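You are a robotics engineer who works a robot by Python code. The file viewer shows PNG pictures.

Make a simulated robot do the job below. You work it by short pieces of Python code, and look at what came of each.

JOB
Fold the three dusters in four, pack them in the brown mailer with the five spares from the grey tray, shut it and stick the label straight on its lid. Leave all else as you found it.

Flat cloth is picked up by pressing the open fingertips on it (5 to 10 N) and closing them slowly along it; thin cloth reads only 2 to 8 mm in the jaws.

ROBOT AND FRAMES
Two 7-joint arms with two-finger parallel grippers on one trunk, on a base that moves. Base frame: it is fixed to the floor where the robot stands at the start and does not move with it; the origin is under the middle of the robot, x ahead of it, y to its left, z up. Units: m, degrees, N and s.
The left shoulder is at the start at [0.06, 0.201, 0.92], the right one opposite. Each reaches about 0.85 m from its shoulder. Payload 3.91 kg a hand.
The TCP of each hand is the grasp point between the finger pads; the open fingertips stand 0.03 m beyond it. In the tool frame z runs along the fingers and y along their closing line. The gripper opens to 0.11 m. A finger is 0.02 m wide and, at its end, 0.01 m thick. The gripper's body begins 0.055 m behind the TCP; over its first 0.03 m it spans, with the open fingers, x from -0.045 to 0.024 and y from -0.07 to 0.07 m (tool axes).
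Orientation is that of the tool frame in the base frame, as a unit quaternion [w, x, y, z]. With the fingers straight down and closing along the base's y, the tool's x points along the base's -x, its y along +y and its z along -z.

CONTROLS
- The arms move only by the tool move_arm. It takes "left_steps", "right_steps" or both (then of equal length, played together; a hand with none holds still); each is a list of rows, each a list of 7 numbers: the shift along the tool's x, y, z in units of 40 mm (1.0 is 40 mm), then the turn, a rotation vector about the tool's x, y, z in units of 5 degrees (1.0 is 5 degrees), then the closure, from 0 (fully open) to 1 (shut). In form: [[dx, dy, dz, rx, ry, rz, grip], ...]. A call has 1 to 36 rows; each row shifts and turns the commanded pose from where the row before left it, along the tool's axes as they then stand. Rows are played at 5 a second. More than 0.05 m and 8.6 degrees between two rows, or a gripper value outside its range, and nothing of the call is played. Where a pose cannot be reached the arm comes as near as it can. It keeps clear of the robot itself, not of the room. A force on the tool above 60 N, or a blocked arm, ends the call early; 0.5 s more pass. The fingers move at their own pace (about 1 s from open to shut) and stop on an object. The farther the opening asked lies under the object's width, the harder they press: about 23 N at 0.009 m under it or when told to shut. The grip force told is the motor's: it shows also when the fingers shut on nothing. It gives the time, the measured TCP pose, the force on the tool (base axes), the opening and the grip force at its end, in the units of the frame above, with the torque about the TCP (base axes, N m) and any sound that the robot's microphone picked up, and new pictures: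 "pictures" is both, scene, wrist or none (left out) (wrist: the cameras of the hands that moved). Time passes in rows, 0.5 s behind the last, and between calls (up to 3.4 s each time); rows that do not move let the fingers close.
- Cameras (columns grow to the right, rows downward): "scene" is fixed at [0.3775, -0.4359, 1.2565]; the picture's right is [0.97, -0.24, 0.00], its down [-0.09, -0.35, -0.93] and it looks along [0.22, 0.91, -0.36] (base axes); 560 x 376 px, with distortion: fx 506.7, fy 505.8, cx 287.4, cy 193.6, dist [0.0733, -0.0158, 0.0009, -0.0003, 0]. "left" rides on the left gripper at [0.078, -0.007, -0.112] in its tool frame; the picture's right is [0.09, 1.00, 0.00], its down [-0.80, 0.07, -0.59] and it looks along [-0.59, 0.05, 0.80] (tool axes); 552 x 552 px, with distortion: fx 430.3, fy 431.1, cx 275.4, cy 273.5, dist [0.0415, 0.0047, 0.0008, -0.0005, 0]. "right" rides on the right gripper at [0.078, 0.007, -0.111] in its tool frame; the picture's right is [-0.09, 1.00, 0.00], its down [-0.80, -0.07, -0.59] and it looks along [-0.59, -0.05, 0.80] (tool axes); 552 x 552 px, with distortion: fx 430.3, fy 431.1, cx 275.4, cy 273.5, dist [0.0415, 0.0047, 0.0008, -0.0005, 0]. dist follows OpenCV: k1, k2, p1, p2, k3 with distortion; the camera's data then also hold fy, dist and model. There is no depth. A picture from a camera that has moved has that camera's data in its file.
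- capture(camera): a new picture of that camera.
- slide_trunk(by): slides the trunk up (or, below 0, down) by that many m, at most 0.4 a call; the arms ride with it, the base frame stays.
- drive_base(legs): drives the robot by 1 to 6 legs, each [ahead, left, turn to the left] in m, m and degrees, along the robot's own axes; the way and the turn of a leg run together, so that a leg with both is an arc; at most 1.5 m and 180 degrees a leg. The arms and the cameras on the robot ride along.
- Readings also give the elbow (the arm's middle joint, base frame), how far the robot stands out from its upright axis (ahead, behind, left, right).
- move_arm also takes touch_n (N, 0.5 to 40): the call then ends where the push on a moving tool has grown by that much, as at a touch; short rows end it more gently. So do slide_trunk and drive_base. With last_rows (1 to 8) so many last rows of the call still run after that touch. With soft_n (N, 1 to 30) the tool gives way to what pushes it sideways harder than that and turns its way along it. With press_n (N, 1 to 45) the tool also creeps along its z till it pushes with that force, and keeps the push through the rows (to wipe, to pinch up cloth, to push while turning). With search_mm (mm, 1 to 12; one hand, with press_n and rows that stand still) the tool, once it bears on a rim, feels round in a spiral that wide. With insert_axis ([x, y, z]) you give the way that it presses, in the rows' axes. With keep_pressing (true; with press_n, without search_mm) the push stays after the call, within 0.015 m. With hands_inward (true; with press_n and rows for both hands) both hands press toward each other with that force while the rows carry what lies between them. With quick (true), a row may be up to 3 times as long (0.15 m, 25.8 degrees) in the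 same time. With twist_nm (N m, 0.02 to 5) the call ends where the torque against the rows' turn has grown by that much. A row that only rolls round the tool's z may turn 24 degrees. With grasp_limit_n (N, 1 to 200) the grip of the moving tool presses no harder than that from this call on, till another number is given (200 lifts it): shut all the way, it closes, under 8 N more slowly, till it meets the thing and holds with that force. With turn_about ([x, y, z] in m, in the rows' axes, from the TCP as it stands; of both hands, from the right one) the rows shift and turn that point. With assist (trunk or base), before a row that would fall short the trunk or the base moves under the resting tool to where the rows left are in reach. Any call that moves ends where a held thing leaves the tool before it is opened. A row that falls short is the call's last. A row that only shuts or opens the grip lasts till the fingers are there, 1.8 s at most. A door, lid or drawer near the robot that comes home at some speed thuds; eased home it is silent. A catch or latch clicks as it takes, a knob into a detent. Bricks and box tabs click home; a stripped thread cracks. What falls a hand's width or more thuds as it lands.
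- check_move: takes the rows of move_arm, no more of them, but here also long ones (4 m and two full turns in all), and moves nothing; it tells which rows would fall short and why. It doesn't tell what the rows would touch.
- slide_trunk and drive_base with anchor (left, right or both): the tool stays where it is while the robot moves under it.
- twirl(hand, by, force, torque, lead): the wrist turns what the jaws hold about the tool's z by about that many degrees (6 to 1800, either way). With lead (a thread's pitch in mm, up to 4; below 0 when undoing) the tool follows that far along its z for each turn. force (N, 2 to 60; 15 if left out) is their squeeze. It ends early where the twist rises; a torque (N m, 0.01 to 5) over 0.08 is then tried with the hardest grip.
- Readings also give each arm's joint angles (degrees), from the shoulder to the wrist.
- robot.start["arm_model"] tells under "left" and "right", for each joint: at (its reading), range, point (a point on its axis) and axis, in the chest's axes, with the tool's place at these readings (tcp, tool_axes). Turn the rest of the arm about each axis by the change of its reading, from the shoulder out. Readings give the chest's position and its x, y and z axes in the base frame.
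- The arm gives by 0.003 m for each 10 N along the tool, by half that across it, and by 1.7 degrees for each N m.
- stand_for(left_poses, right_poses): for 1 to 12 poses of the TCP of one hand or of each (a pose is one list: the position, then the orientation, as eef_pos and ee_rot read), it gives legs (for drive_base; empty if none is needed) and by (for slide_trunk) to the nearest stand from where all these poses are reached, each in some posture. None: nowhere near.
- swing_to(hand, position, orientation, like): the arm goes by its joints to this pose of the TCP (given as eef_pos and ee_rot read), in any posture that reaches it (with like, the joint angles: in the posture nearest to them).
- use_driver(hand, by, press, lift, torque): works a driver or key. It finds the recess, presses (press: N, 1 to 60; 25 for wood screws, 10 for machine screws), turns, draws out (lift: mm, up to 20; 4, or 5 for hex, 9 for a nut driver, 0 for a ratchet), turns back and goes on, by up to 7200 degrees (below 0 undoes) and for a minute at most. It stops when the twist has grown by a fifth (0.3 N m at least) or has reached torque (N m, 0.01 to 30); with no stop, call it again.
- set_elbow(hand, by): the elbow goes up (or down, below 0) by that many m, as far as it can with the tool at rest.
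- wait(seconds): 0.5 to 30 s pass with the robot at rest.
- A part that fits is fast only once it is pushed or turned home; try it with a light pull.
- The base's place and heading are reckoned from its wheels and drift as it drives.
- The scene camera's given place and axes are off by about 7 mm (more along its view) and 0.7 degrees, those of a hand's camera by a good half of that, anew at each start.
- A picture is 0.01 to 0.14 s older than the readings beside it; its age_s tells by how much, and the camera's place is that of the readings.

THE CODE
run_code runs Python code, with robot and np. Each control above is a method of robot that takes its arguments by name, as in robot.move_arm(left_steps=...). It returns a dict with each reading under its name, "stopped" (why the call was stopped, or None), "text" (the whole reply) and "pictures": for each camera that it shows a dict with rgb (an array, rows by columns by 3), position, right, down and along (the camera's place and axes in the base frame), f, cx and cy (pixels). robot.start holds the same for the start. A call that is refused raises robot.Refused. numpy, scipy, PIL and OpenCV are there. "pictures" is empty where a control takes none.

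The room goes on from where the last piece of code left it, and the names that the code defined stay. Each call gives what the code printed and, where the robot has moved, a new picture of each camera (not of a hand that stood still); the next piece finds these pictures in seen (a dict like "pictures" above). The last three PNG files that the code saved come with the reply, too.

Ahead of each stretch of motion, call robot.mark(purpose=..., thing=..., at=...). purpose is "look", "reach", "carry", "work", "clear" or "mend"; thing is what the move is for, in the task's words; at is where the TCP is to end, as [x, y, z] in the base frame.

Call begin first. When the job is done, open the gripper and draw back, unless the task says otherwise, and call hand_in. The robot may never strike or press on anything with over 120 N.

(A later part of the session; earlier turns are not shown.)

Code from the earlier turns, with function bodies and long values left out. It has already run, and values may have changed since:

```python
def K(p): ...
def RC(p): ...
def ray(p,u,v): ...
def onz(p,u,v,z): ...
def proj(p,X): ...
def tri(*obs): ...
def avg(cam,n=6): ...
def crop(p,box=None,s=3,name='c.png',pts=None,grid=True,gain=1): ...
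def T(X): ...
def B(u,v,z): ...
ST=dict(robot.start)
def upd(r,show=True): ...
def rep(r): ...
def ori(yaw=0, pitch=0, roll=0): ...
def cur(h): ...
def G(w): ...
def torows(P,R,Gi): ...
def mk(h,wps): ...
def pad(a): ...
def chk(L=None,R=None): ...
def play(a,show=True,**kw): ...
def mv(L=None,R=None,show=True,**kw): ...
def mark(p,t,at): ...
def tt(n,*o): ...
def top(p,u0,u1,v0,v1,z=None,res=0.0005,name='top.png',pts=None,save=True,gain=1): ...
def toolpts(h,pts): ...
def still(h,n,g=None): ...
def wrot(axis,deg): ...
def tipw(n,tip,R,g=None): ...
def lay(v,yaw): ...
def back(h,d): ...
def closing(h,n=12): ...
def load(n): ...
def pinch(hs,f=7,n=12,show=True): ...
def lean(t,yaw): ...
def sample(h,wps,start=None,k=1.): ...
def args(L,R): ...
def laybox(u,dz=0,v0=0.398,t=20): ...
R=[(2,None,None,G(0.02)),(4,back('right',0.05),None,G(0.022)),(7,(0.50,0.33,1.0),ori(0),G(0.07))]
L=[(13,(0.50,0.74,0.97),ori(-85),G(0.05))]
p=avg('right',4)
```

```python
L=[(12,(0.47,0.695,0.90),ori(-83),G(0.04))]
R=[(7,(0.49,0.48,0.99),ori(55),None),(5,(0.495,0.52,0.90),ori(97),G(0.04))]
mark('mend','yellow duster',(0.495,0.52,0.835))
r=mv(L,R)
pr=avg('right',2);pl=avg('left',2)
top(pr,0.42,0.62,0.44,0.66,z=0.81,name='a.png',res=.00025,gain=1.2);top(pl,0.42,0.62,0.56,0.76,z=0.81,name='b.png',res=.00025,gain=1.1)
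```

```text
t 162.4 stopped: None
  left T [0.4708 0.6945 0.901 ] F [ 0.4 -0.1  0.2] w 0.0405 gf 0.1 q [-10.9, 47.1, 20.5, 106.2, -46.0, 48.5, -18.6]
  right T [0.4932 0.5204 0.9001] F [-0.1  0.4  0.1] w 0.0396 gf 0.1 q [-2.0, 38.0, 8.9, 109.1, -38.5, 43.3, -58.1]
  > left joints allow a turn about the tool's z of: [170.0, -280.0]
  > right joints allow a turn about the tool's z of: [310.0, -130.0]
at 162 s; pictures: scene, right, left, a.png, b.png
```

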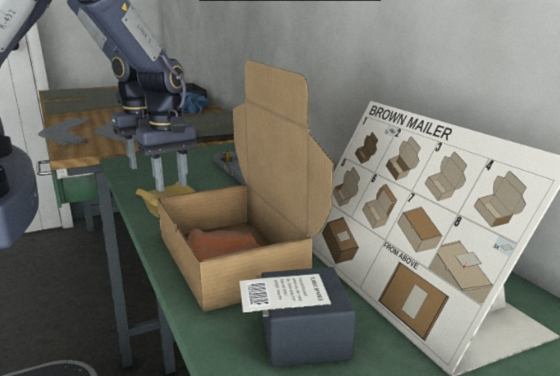

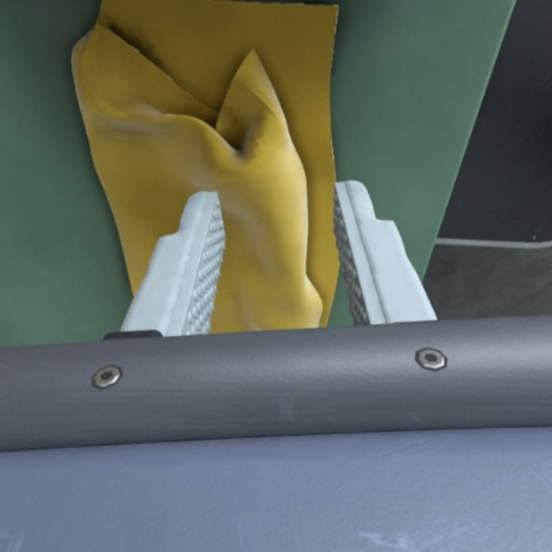

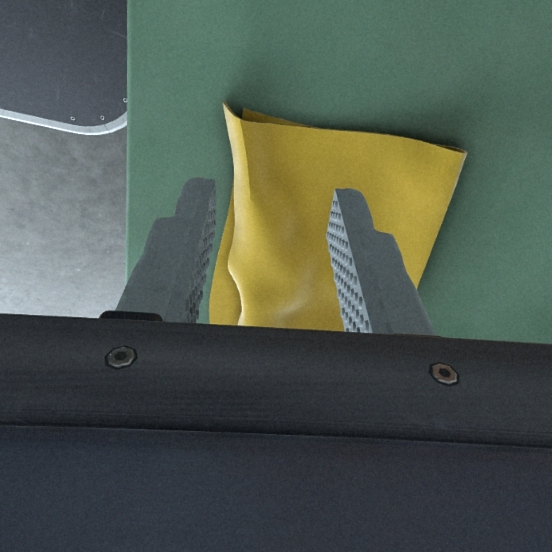

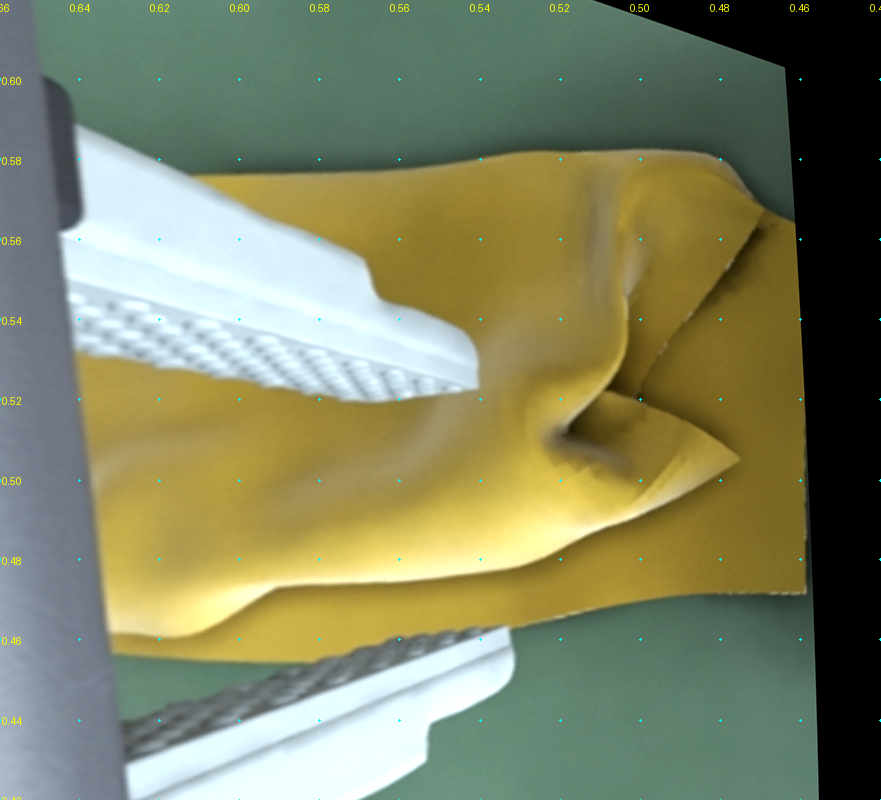

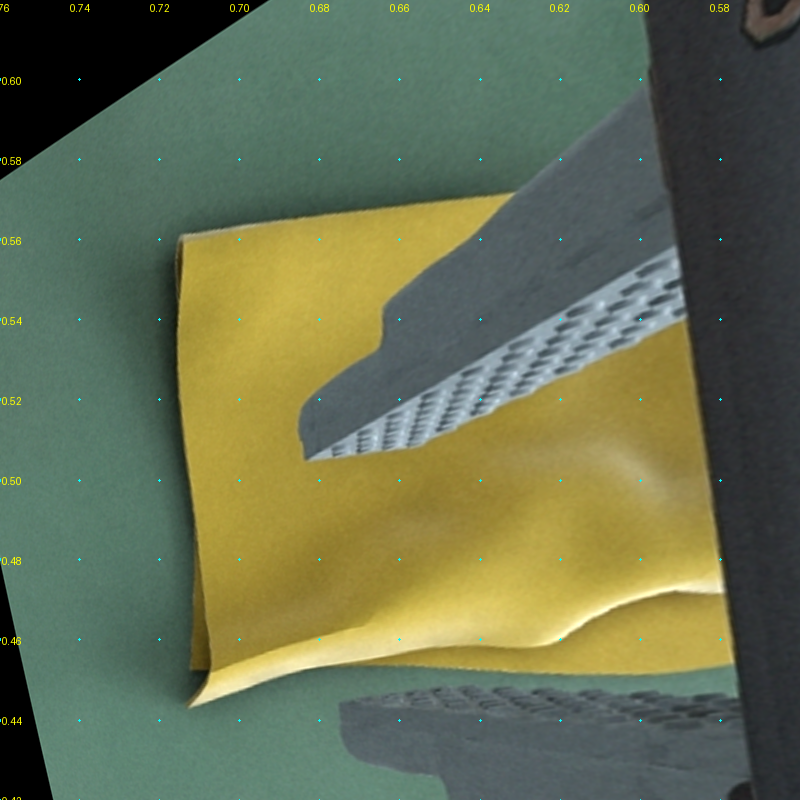

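```python
L=[(5,(0.458,0.692,0.8345),ori(-80),G(0.036)),(5,None,None,1.),(1,None,None,1.)]
R=[(5,(0.503,0.493,0.8345),ori(100),G(0.036)),(5,None,None,1.),(1,None,None,1.)]
r=mv(L,R)
```

```text
t 171.2 stopped: None
  left T [0.4578 0.692  0.8345] F [ 0.2 -0.1  0.1] w 0.0026 gf 19.3 q [-14.1, 55.1, 13.4, 108.0, -52.5, 38.5, -9.2]
  right T [0.503  0.4931 0.8355] F [-0.4  0.1  1.1] w 0.0023 gf 16.6 q [2.4, 46.4, 5.1, 107.1, -43.8, 35.6, -61.0]
  > left joints allow a turn about the tool's z of: [170.0, -280.0]
  > right joints allow a turn about the tool's z of: [320.0, -130.0]
at 171 s; pictures: scene, right, left
```

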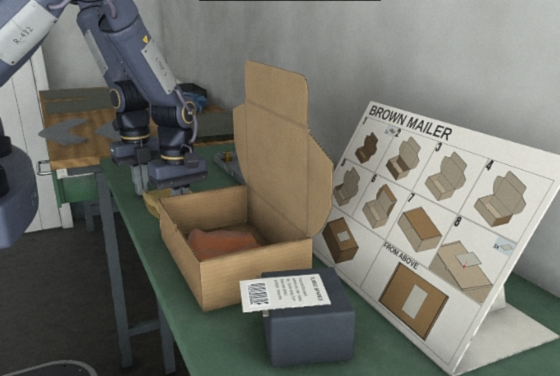

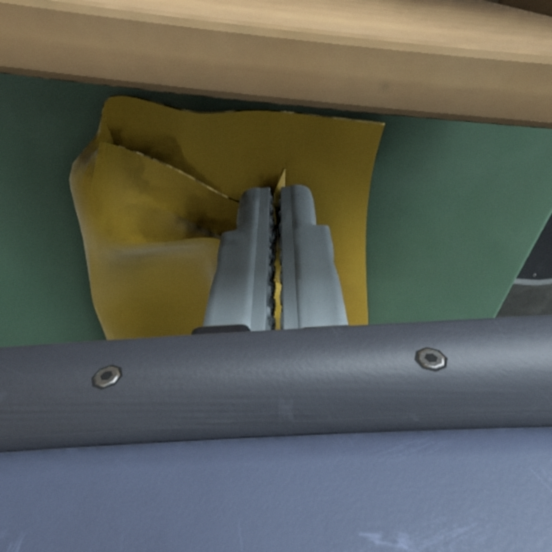

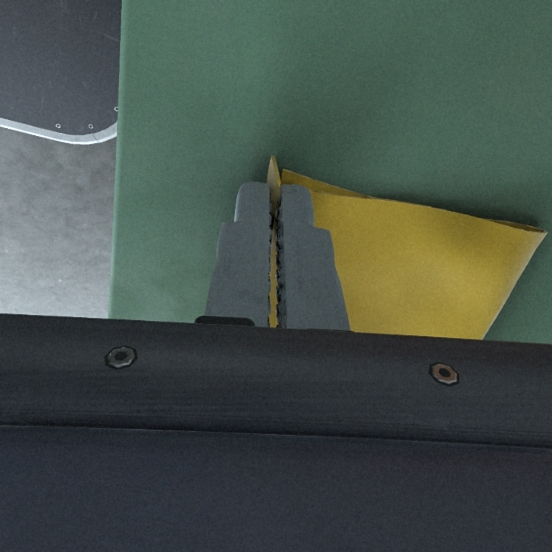

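```python
L=[(5,(0.49,0.70,0.92),ori(-86),None),(5,(0.50,0.74,1.03),ori(-90),None),(7,(0.43,0.85,1.095),None,None)]
R=[(5,(0.52,0.492,0.92),ori(94),None),(5,(0.51,0.528,1.03),ori(90),None),(7,(0.43,0.637,1.095),None,None)]
mark('mend','yellow duster',(0.43,0.637,1.095))
r=mv(L,R)
crop(avg('scene',1),(80,50,200,210),7,'c.png',gain=1.2)
```

```text
t 175.6 stopped: None
  left T [0.4305 0.8518 1.0936] F [ 0.4 -0.2 -0.2] w 0.0026 gf 19.6 q [11.0, 7.9, 30.5, 109.0, -23.6, 72.7, -60.8]
  right T [0.4291 0.638  1.0936] F [-0.2  0.1 -0.2] w 0.0023 gf 17.1 q [-21.1, 22.4, 20.6, 101.0, -23.8, 73.2, -39.5]
  > left joints allow a turn about the tool's z of: [110.0, -230.0]
  > right joints allow a turn about the tool's z of: [290.0, -170.0]
at 176 s; pictures: scene, right, left, c.png
```

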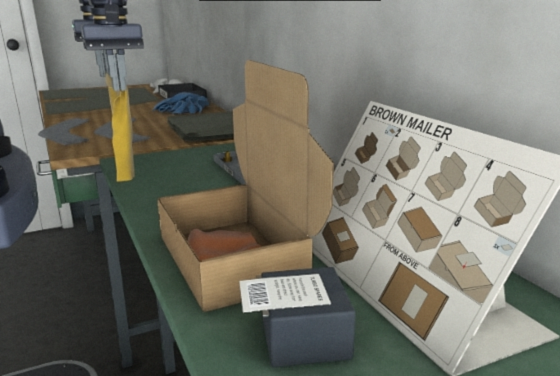

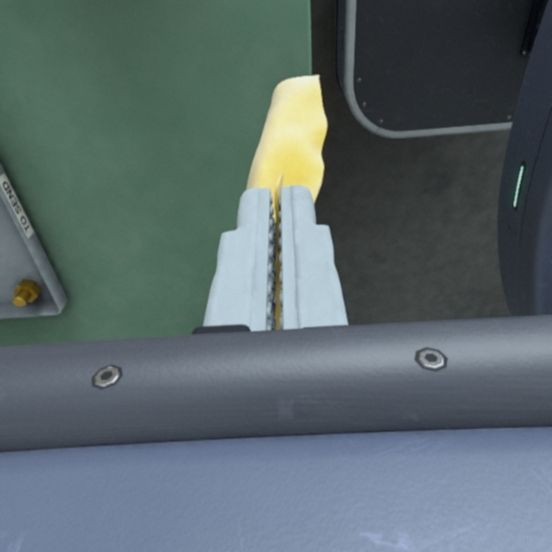

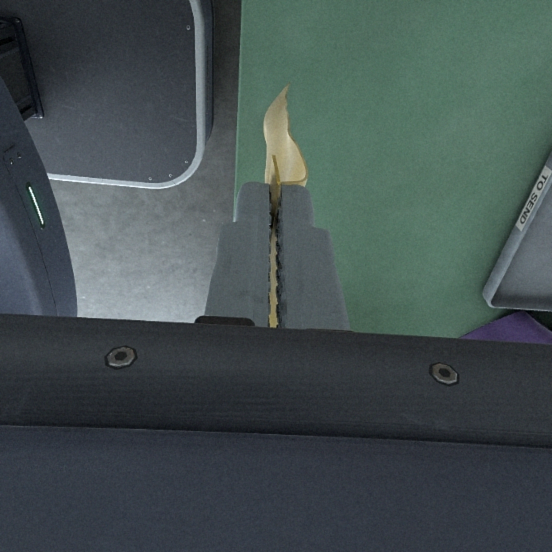

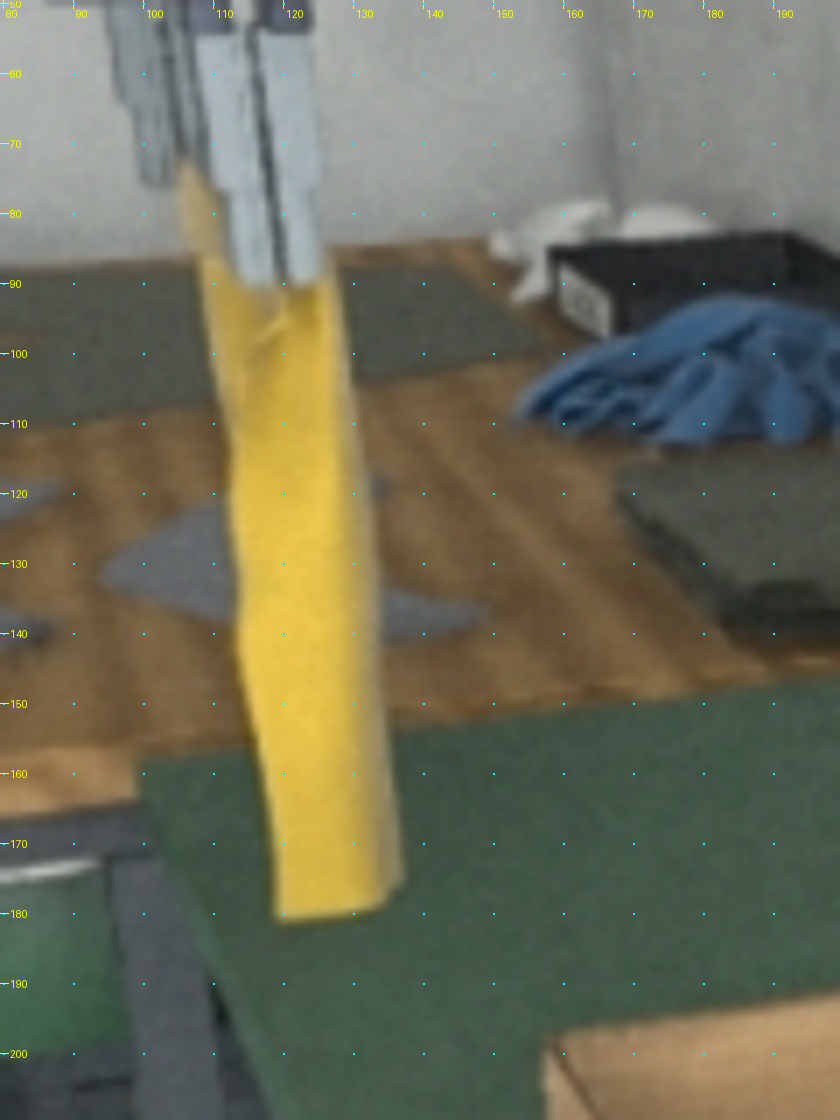

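```python
pL,_=cur('left');pR,_=cur('right')
r=mv([(6,pL+[0,0.012,0],None,None)],[(6,pR+[0,-0.012,-0.0],None,None)],touch_n=2.5)
crop(avg('scene',1),(80,50,200,210),7,'c.png',gain=1.2);crop(avg('right',1),(190,40,390,260),5,'a.png',gain=.85)
```

```text
t 179.2 stopped: stopped in row 4 (right hand): the force on the tool changed by as much as was asked; the commanded pose now lies on the row's line, as far along as the tool got
  left T [0.4305 0.8556 1.0936] F [ 0.2 -1.9 -0.1] w 0.0026 gf 19.3 q [11.5, 7.5, 30.1, 109.0, -23.4, 72.6, -61.8]
  right T [0.4295 0.6341 1.0943] F [-0.1  2.  -0.3] w 0.0023 gf 17.1 q [-20.6, 22.0, 20.5, 101.2, -23.7, 73.1, -40.2]
  > left joints allow a turn about the tool's z of: [110.0, -230.0]
  > right joints allow a turn about the tool's z of: [290.0, -170.0]
  > stopped in row 4 (right hand): the force on the tool changed by as much as was asked; the commanded pose now lies on the row's line, as far along as the tool got
at 180 s; pictures: scene, right, left, c.png, a.png
```

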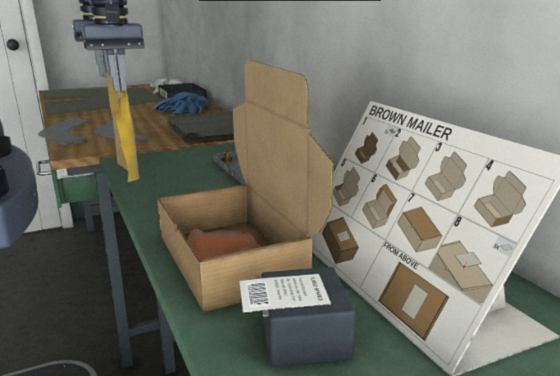

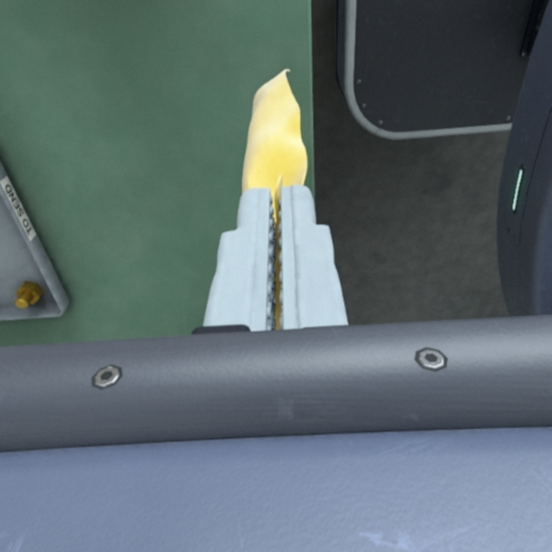

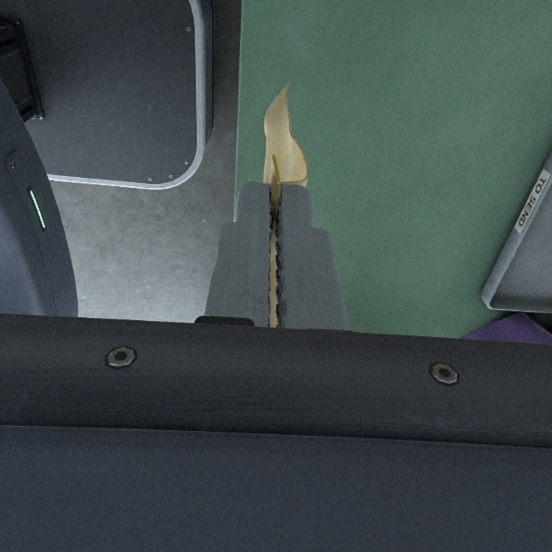

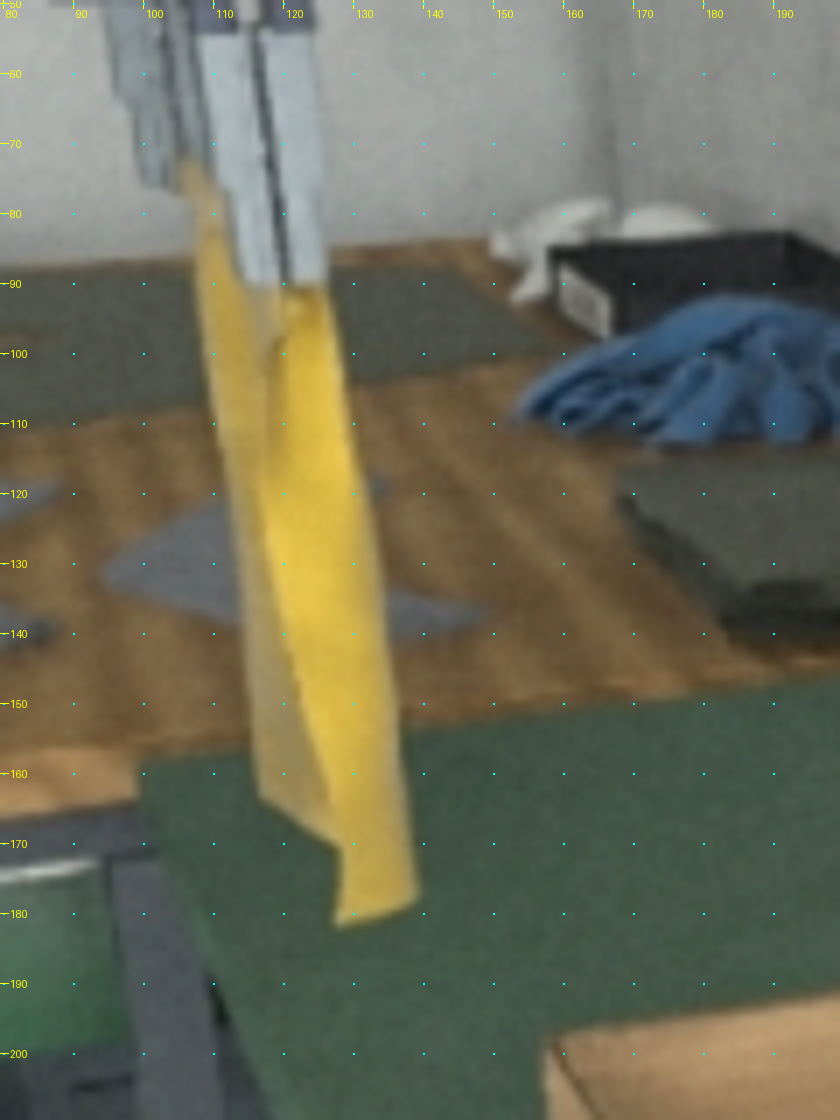

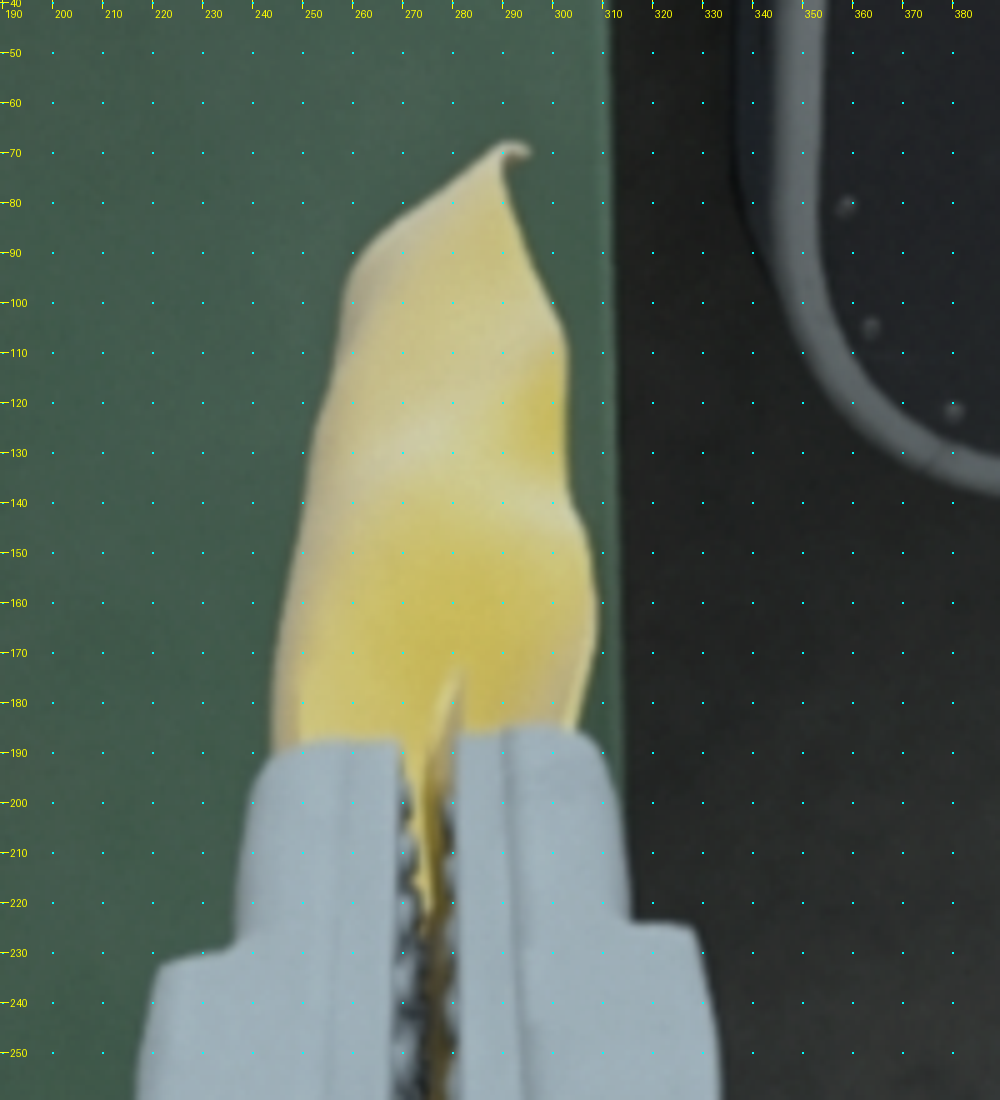

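```python
pth=((3,.415,1.035),(3,.447,1.003),(3,.51,.953),(3,.58,.89),(3,.635,.838),(2,.655,.816))
L=[tipw(n,(u,0.854,z),ori(-90)) for n,u,z in pth]
R=[tipw(n,(u,0.636,max(z-0.012,.816)),ori(90)) for n,u,z in pth]
L+=[(3,None,None,G(0.028)),(3,(0.652,0.854,0.885),None,G(0.03)),(6,(0.555,0.83,0.92),None,G(0.05))]
R+=[(3,None,None,G(0.028)),(3,(0.652,0.636,0.885),None,G(0.03)),(6,(0.555,0.655,0.92),None,G(0.05))]
chk(L,R)
mark('mend','yellow duster',(0.655,0.636,0.846))
r=mv(L,R)
top(avg('right',1),0.38,0.74,0.56,0.92,name='b.png',res=.0004);top(avg('left',1),0.38,0.74,0.56,0.92,name='c.png',res=.0004)
crop(avg('scene',2),(100,130,240,220),8,'a.png',gain=1.2)
```

```text
left_steps 29 max step 0.032799999999999996 0.2
right_steps 29 max step 0.032799999999999996 0.05
every row is in reach
t 187.5 stopped: None
  left T [0.5543 0.8299 0.9203] F [ 0.2 -0.2 -0.1] w 0.0503 gf 0.0 q [7.0, 42.3, 20.2, 96.2, -42.6, 54.9, -52.4]
  right T [0.5552 0.6532 0.9199] F [-0.3  0.1  0. ] w 0.0504 gf 0.1 q [-16.3, 52.0, 11.5, 86.7, -34.4, 55.8, -43.4]
  > left joints allow a turn about the tool's z of: [130.0, -300.0]
  > right joints allow a turn about the tool's z of: [280.0, -140.0]
at 188 s; pictures: scene, right, left, b.png, c.png, a.png
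```

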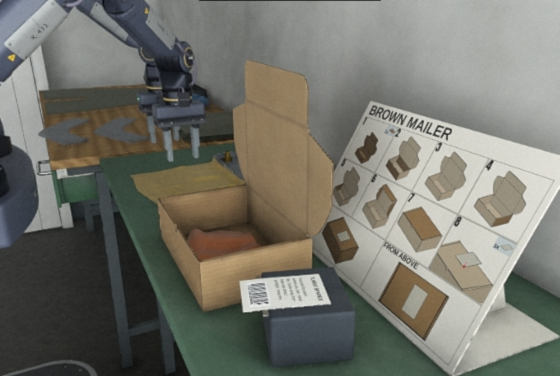

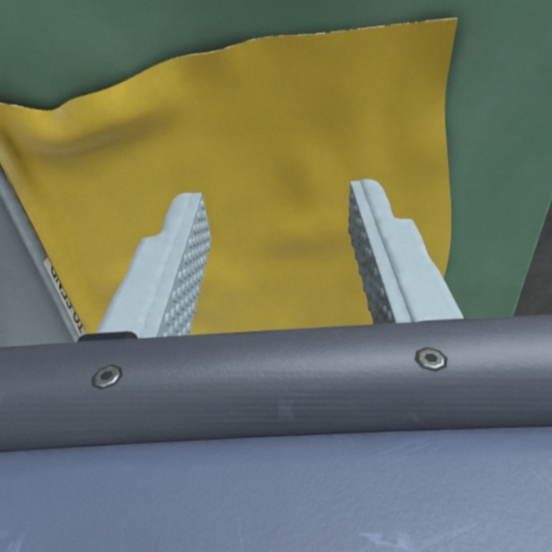

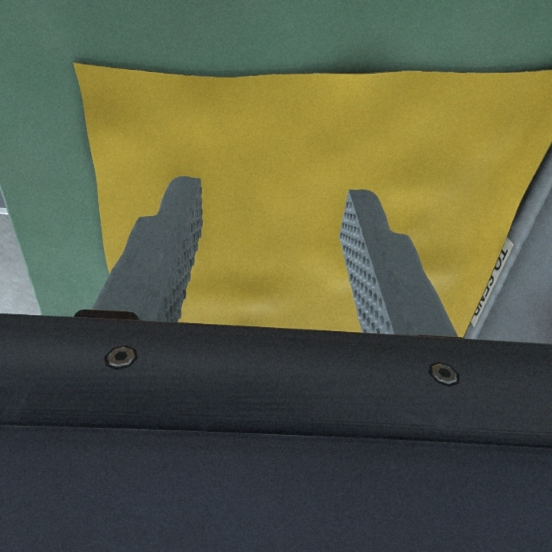

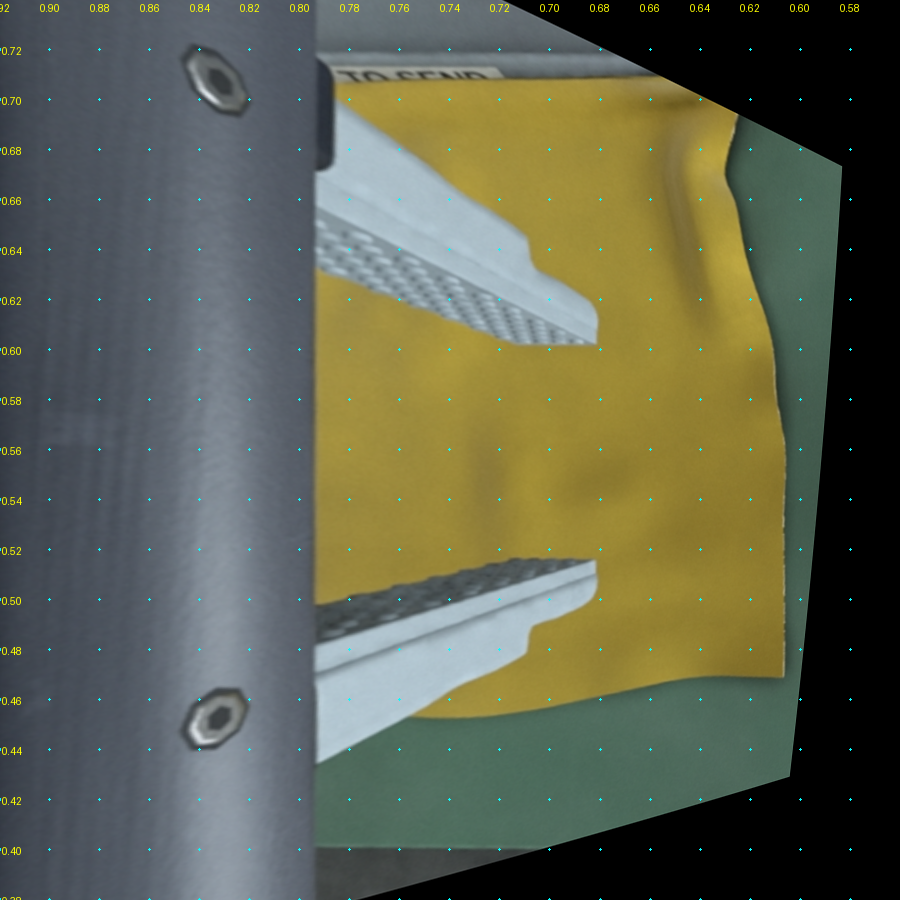

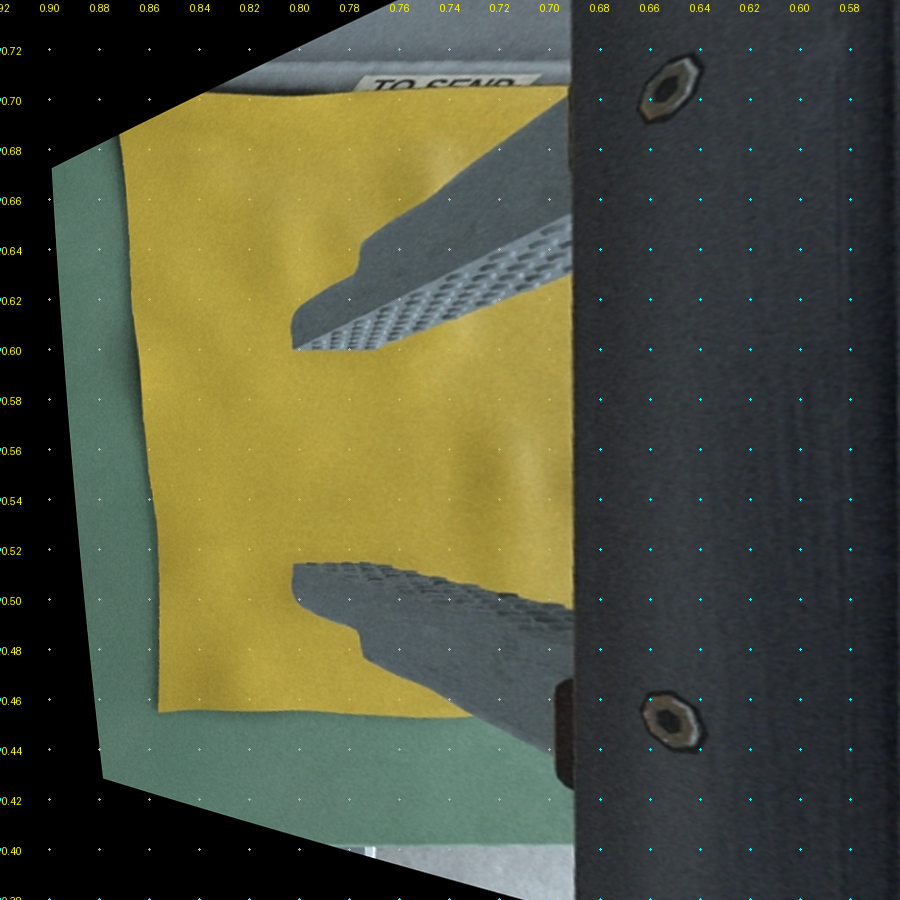

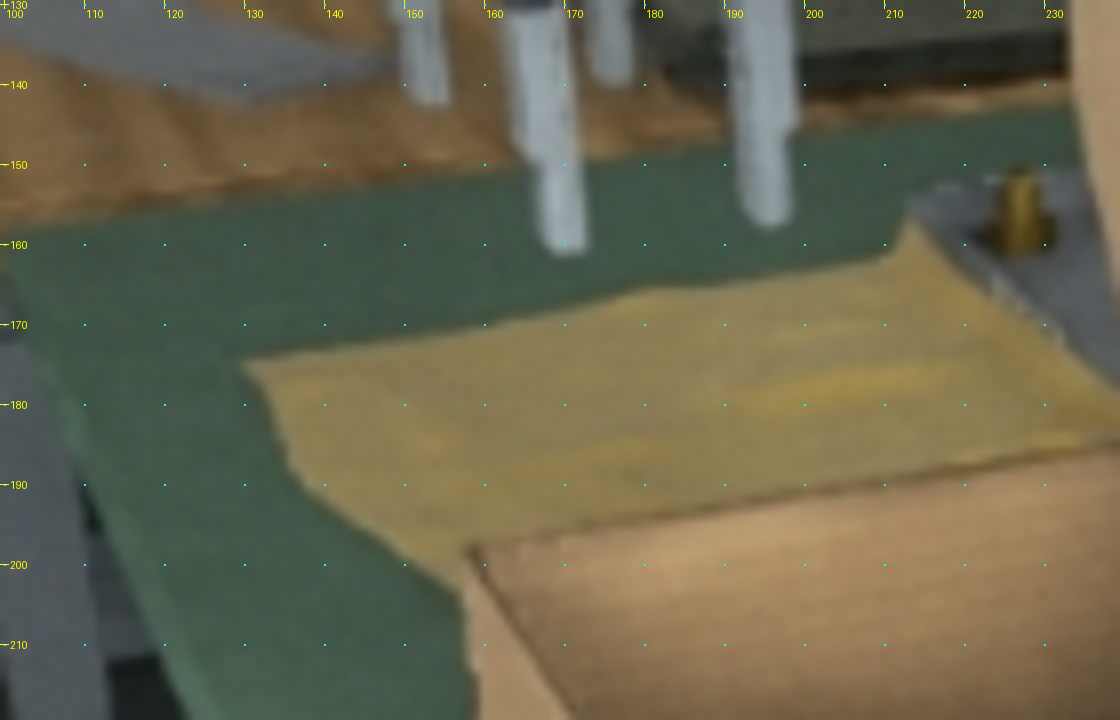

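```python
def fold1(cL,cR,yaw,name,fwd=0.0):
    mark('reach',name,(*cR,0.832))
    mv([(6,(*cL,0.838),ori(-90+yaw),G(0.05))],[(6,(*cR,0.838),ori(90+yaw),G(0.05))],show=False)
    mark('work',name,(cR[0]+fwd-0.134,cR[1],0.843))
    pinch(['left','right'],f=7,n=6)
    ok=all(0.001<ST[h+'_gripper_width']<0.007 for h in('left','right'));print(ok)
    if not ok: return False
    n_=np.array([np.cos(np.radians(yaw)),np.sin(np.radians(yaw))])
    def lay1(c,yw):
        W=[]
        for n,d,z,t in ((2,-fwd,.812,0),(7,0,.925,0),(2,.002,.921,3),(2,-.022,.906,7),(3,-.06,.882,13),(3,-.093,.848,19),(3,-.121,.815,24)):
            W.append(tipw(n,(*(np.array(c)+(d+fwd)*n_),z),wrot((-n_[1],n_[0],0),-t)@ori(yw)))
        return W
    mv(lay1(cL,-90+yaw),lay1(cR,90+yaw));return True
if fold1((0.581,0.822),(0.592,0.652),3.7,'yellow duster',fwd=0.005):
    L=[(2,None,None,G(0.018)),(3,back('left',0.035),None,G(0.02)),(6,(0.49,0.88,0.96),ori(-88),None),(8,(0.52,0.92,1.03),ori(-88),G(0.05))]
    R=[(2,None,None,G(0.018)),(3,back('right',0.035),None,G(0.02)),(6,(0.49,0.675,0.95),ori(60),None),(8,(0.515,0.733,0.93),ori(3.7),G(0.05))]
    mark('clear','yellow duster',(0.515,0.733,0.93))
    r=mv(L,R)
    top(avg('right',2),0.40,0.68,0.56,0.90,name='a.png',res=.0004)
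```

```text
t 190.1 stopped: None
  left T [0.5817 0.8215 0.8314] F [-0.6 -0.3  9.5] w 0.0502 gf 0.1 q [6.2, 55.8, 14.8, 89.2, -46.6, 47.2, -47.8]
  right T [0.5919 0.6531 0.8316] F [-0.6 -0.5  8.2] w 0.0504 gf 0.1 q [-12.7, 65.4, 9.7, 77.6, -37.5, 50.0, -48.9]
  > left joints allow a turn about the tool's z of: [130.0, -290.0]
  > right joints allow a turn about the tool's z of: [280.0, -130.0]
t 197.7 stopped: None
  left T [0.582  0.8212 0.8314] F [-0.3  0.8  6.8] w 0.0026 gf 7.2 q [6.0, 55.8, 14.7, 89.2, -46.6, 47.1, -47.3]
  right T [0.5925 0.653  0.8316] F [-1.  -0.3  6.3] w 0.0024 gf 14.6 q [-12.6, 65.5, 9.9, 77.2, -37.3, 50.5, -49.6]
  > left joints allow a turn about the tool's z of: [130.0, -290.0]
  > right joints allow a turn about the tool's z of: [280.0, -130.0]
True
t 202.7 stopped: None
  left T [0.4524 0.8153 0.8392] F [ 0.3 -0.1 -0.5] w 0.0025 gf 6.1 q [-6.6, 44.3, 2.9, 133.1, -126.2, 31.6, 43.8]
  right T [0.4643 0.6436 0.8394] F [-0.4  0.2  0. ] w 0.0024 gf 14.5 q [-68.1, 68.1, -45.8, 122.3, -63.2, -13.8, 13.0]
  > left joints allow a turn about the tool's z of: [260.0, -190.0]
  > right joints allow a turn about the tool's z of: [320.0, -100.0]
t 208.1 stopped: None
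  left T [0.5209 0.9199 1.0307] F [ 0.3 -0.1 -0.1] w 0.0499 gf 0.1 q [10.4, 22.0, 15.1, 97.4, -28.5, 65.6, -70.7]
  right T [0.5147 0.7331 0.9299] F [-0.2 -0.1  0. ] w 0.0498 gf 0.1 q [-38.7, 53.9, -6.8, 86.0, -13.7, 52.4, 39.3]
  > left joints allow a turn about the tool's z of: [110.0, -300.0]
  > right joints allow a turn about the tool's z of: [180.0, -240.0]
at 208 s; pictures: scene, right, left, a.png
```

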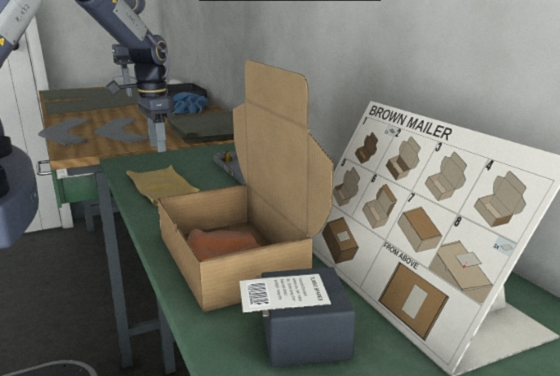

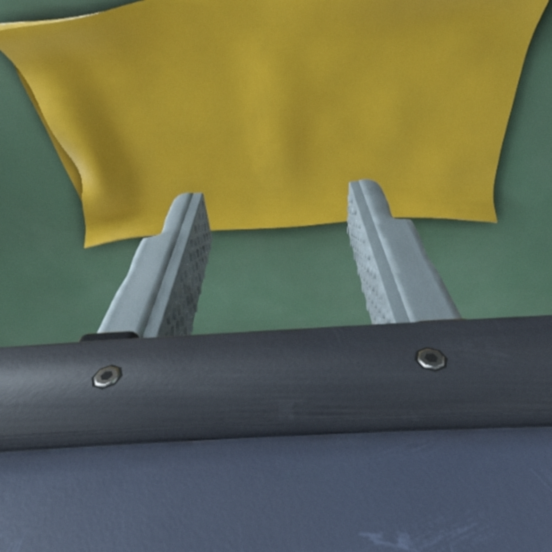

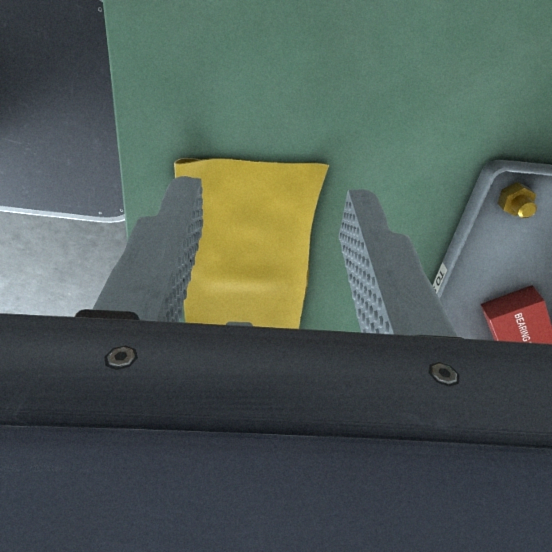

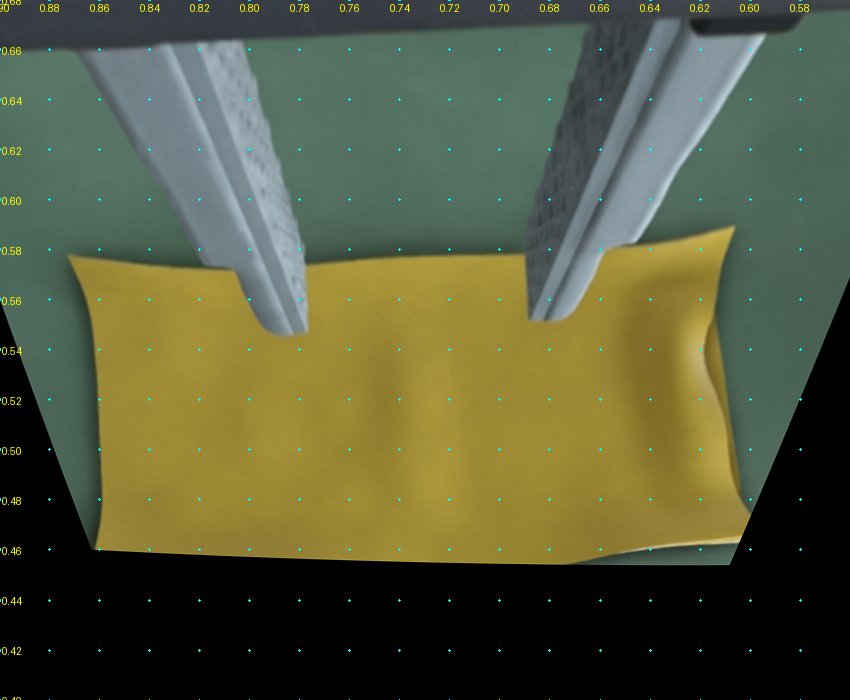

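```python
mark('reach','yellow duster',(0.535,0.736,0.832))
r=mv(None,[(6,(0.535,0.736,0.839),ori(2),G(0.05))],show=False)
mark('work','yellow duster',(0.535,0.736,0.92))
r=pinch(['right'],f=7,n=8)
if ST['right_gripper_width']<0.007:
    r=mv(None,[(7,(0.535,0.736,0.915),None,None)])
crop(avg('left',1),(150,120,400,345),4,'b.png');crop(avg('scene',3),(100,110,220,210),9,'c.png',gain=1.3)
```

```text
t 211.1 stopped: None
  left T [0.5204 0.9196 1.0307] F [ 0.3  0.  -0.1] w 0.0499 gf 0.2 q [10.4, 22.1, 15.0, 97.4, -28.5, 65.6, -70.6]
  right T [0.5348 0.736  0.8322] F [-1.  -2.   9.1] w 0.0496 gf 0.0 q [-35.2, 67.1, -8.2, 81.3, -14.2, 43.1, 39.8]
  > right joints allow a turn about the tool's z of: [180.0, -240.0]
t 215.7 stopped: None
  left T [0.5207 0.9199 1.0306] F [0.3 0.1 0. ] w 0.0499 gf 0.0 q [10.4, 22.1, 15.1, 97.4, -28.5, 65.6, -70.6]
  right T [0.5351 0.7364 0.8324] F [0.  0.5 6.4] w 0.0024 gf 17.8 q [-35.4, 67.0, -8.3, 81.4, -14.2, 43.0, 39.9]
  > right joints allow a turn about the tool's z of: [180.0, -240.0]
t 217.7 stopped: None
  left T [0.5209 0.9198 1.0306] F [0.5 0.2 0. ] w 0.0499 gf 0.0 q [10.4, 22.0, 15.1, 97.4, -28.5, 65.6, -70.6]
  right T [0.5349 0.7354 0.9114] F [-0.2  0.  -0.1] w 0.0023 gf 17.1 q [-37.6, 58.0, -7.7, 81.6, -13.4, 52.3, 39.2]
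  > right joints allow a turn about the tool's z of: [180.0, -240.0]
at 218 s; pictures: scene, right, b.png, c.png
```

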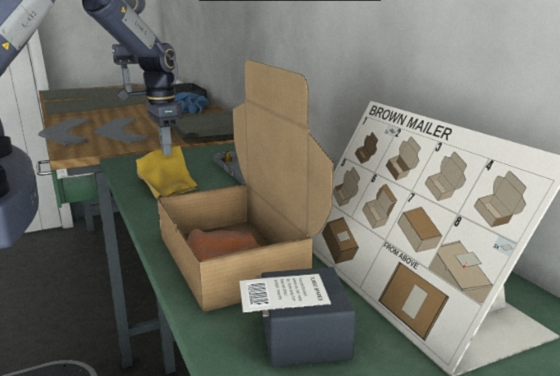

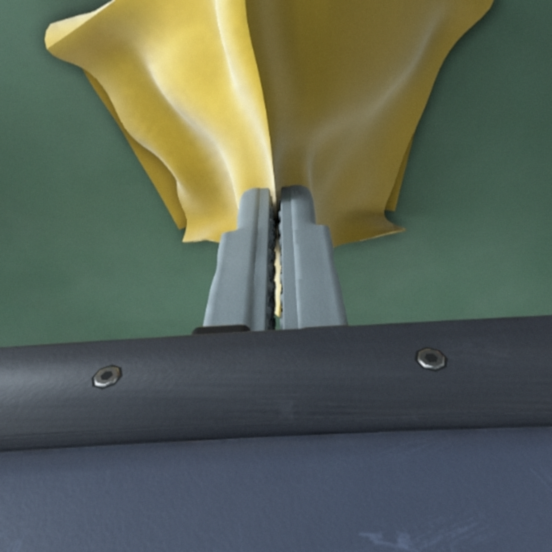

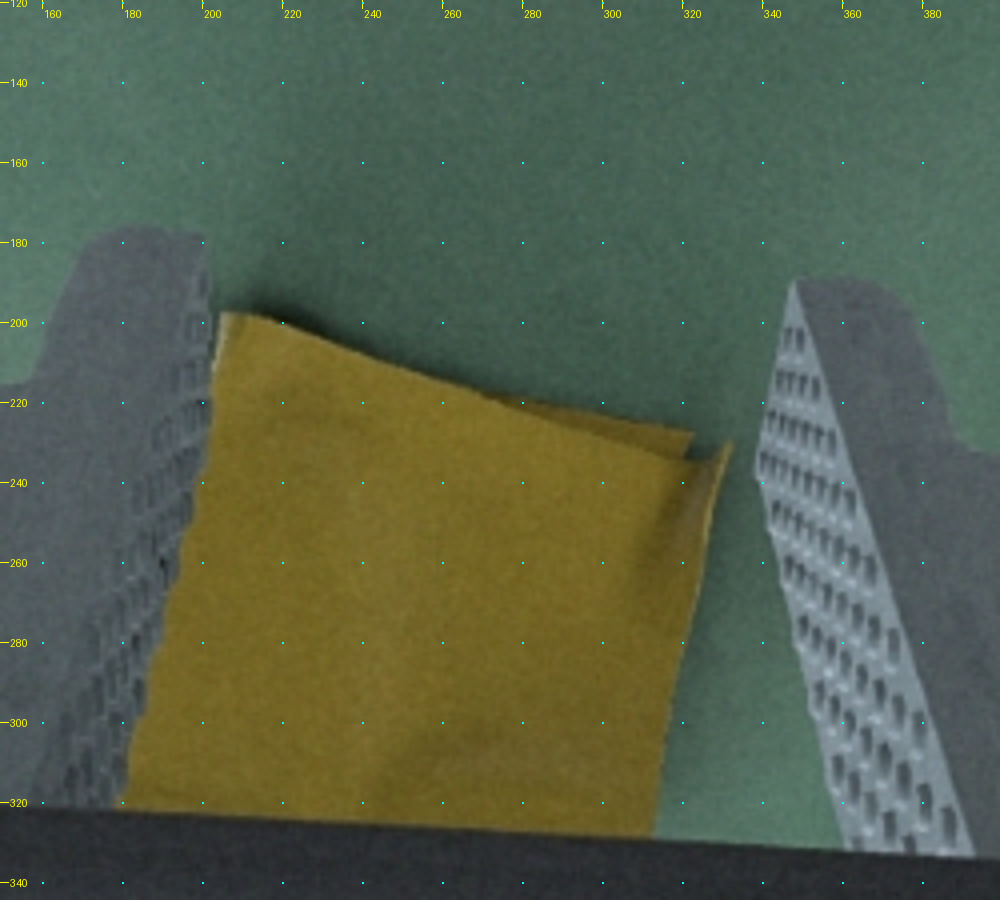

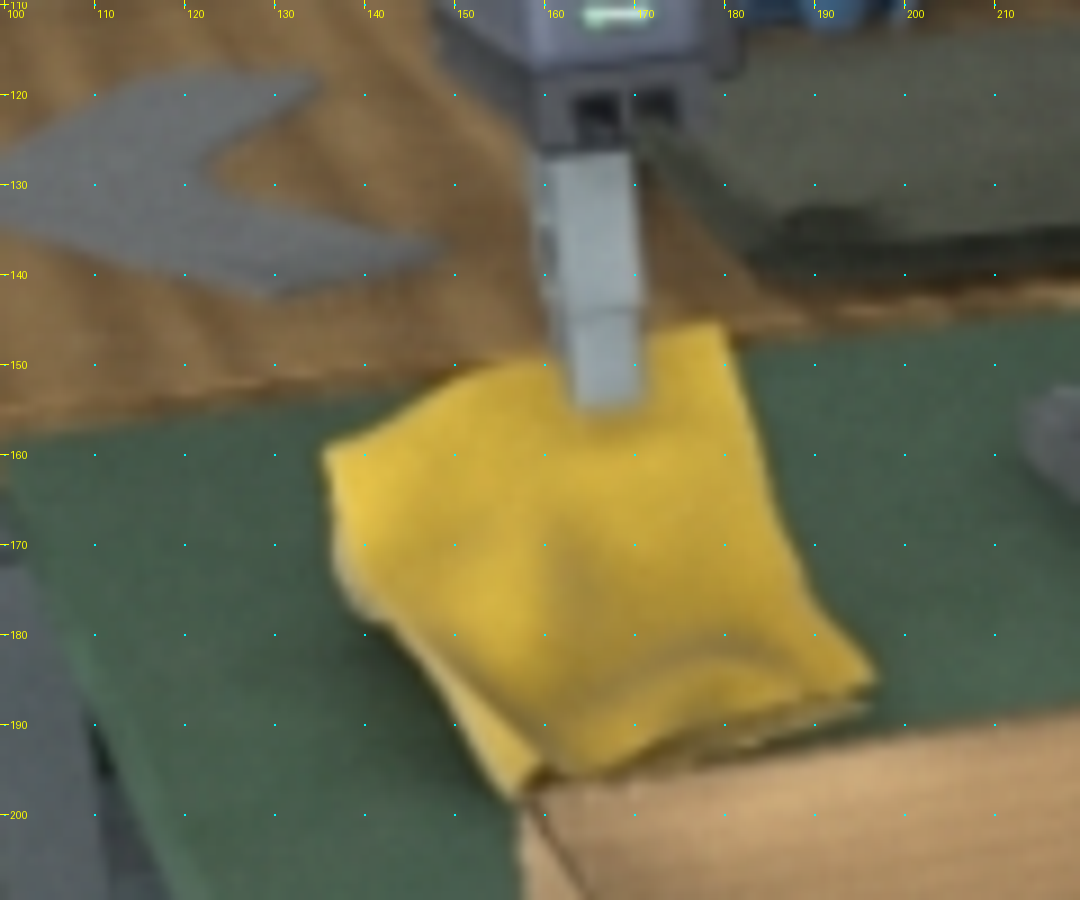

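```python
mark('carry','yellow duster',(0.55,0.28,0.87))
r=mv(None,[(8,(0.535,0.70,1.0),ori(0),None)])
crop(avg('scene',1),(110,90,230,220),8,'c.png',gain=1.2)
```

```text
t 219.9 stopped: None
  left T [0.5209 0.9198 1.0306] F [ 0.4  0.1 -0.1] w 0.0499 gf 0.0 q [10.4, 22.0, 15.1, 97.4, -28.5, 65.6, -70.6]
  right T [0.5354 0.699  0.9997] F [ 0.1  0.1 -0.1] w 0.0023 gf 18.1 q [-37.3, 46.7, -8.2, 82.0, -12.5, 63.0, 37.6]
  > right joints allow a turn about the tool's z of: [180.0, -240.0]
at 220 s; pictures: scene, right, c.png
```

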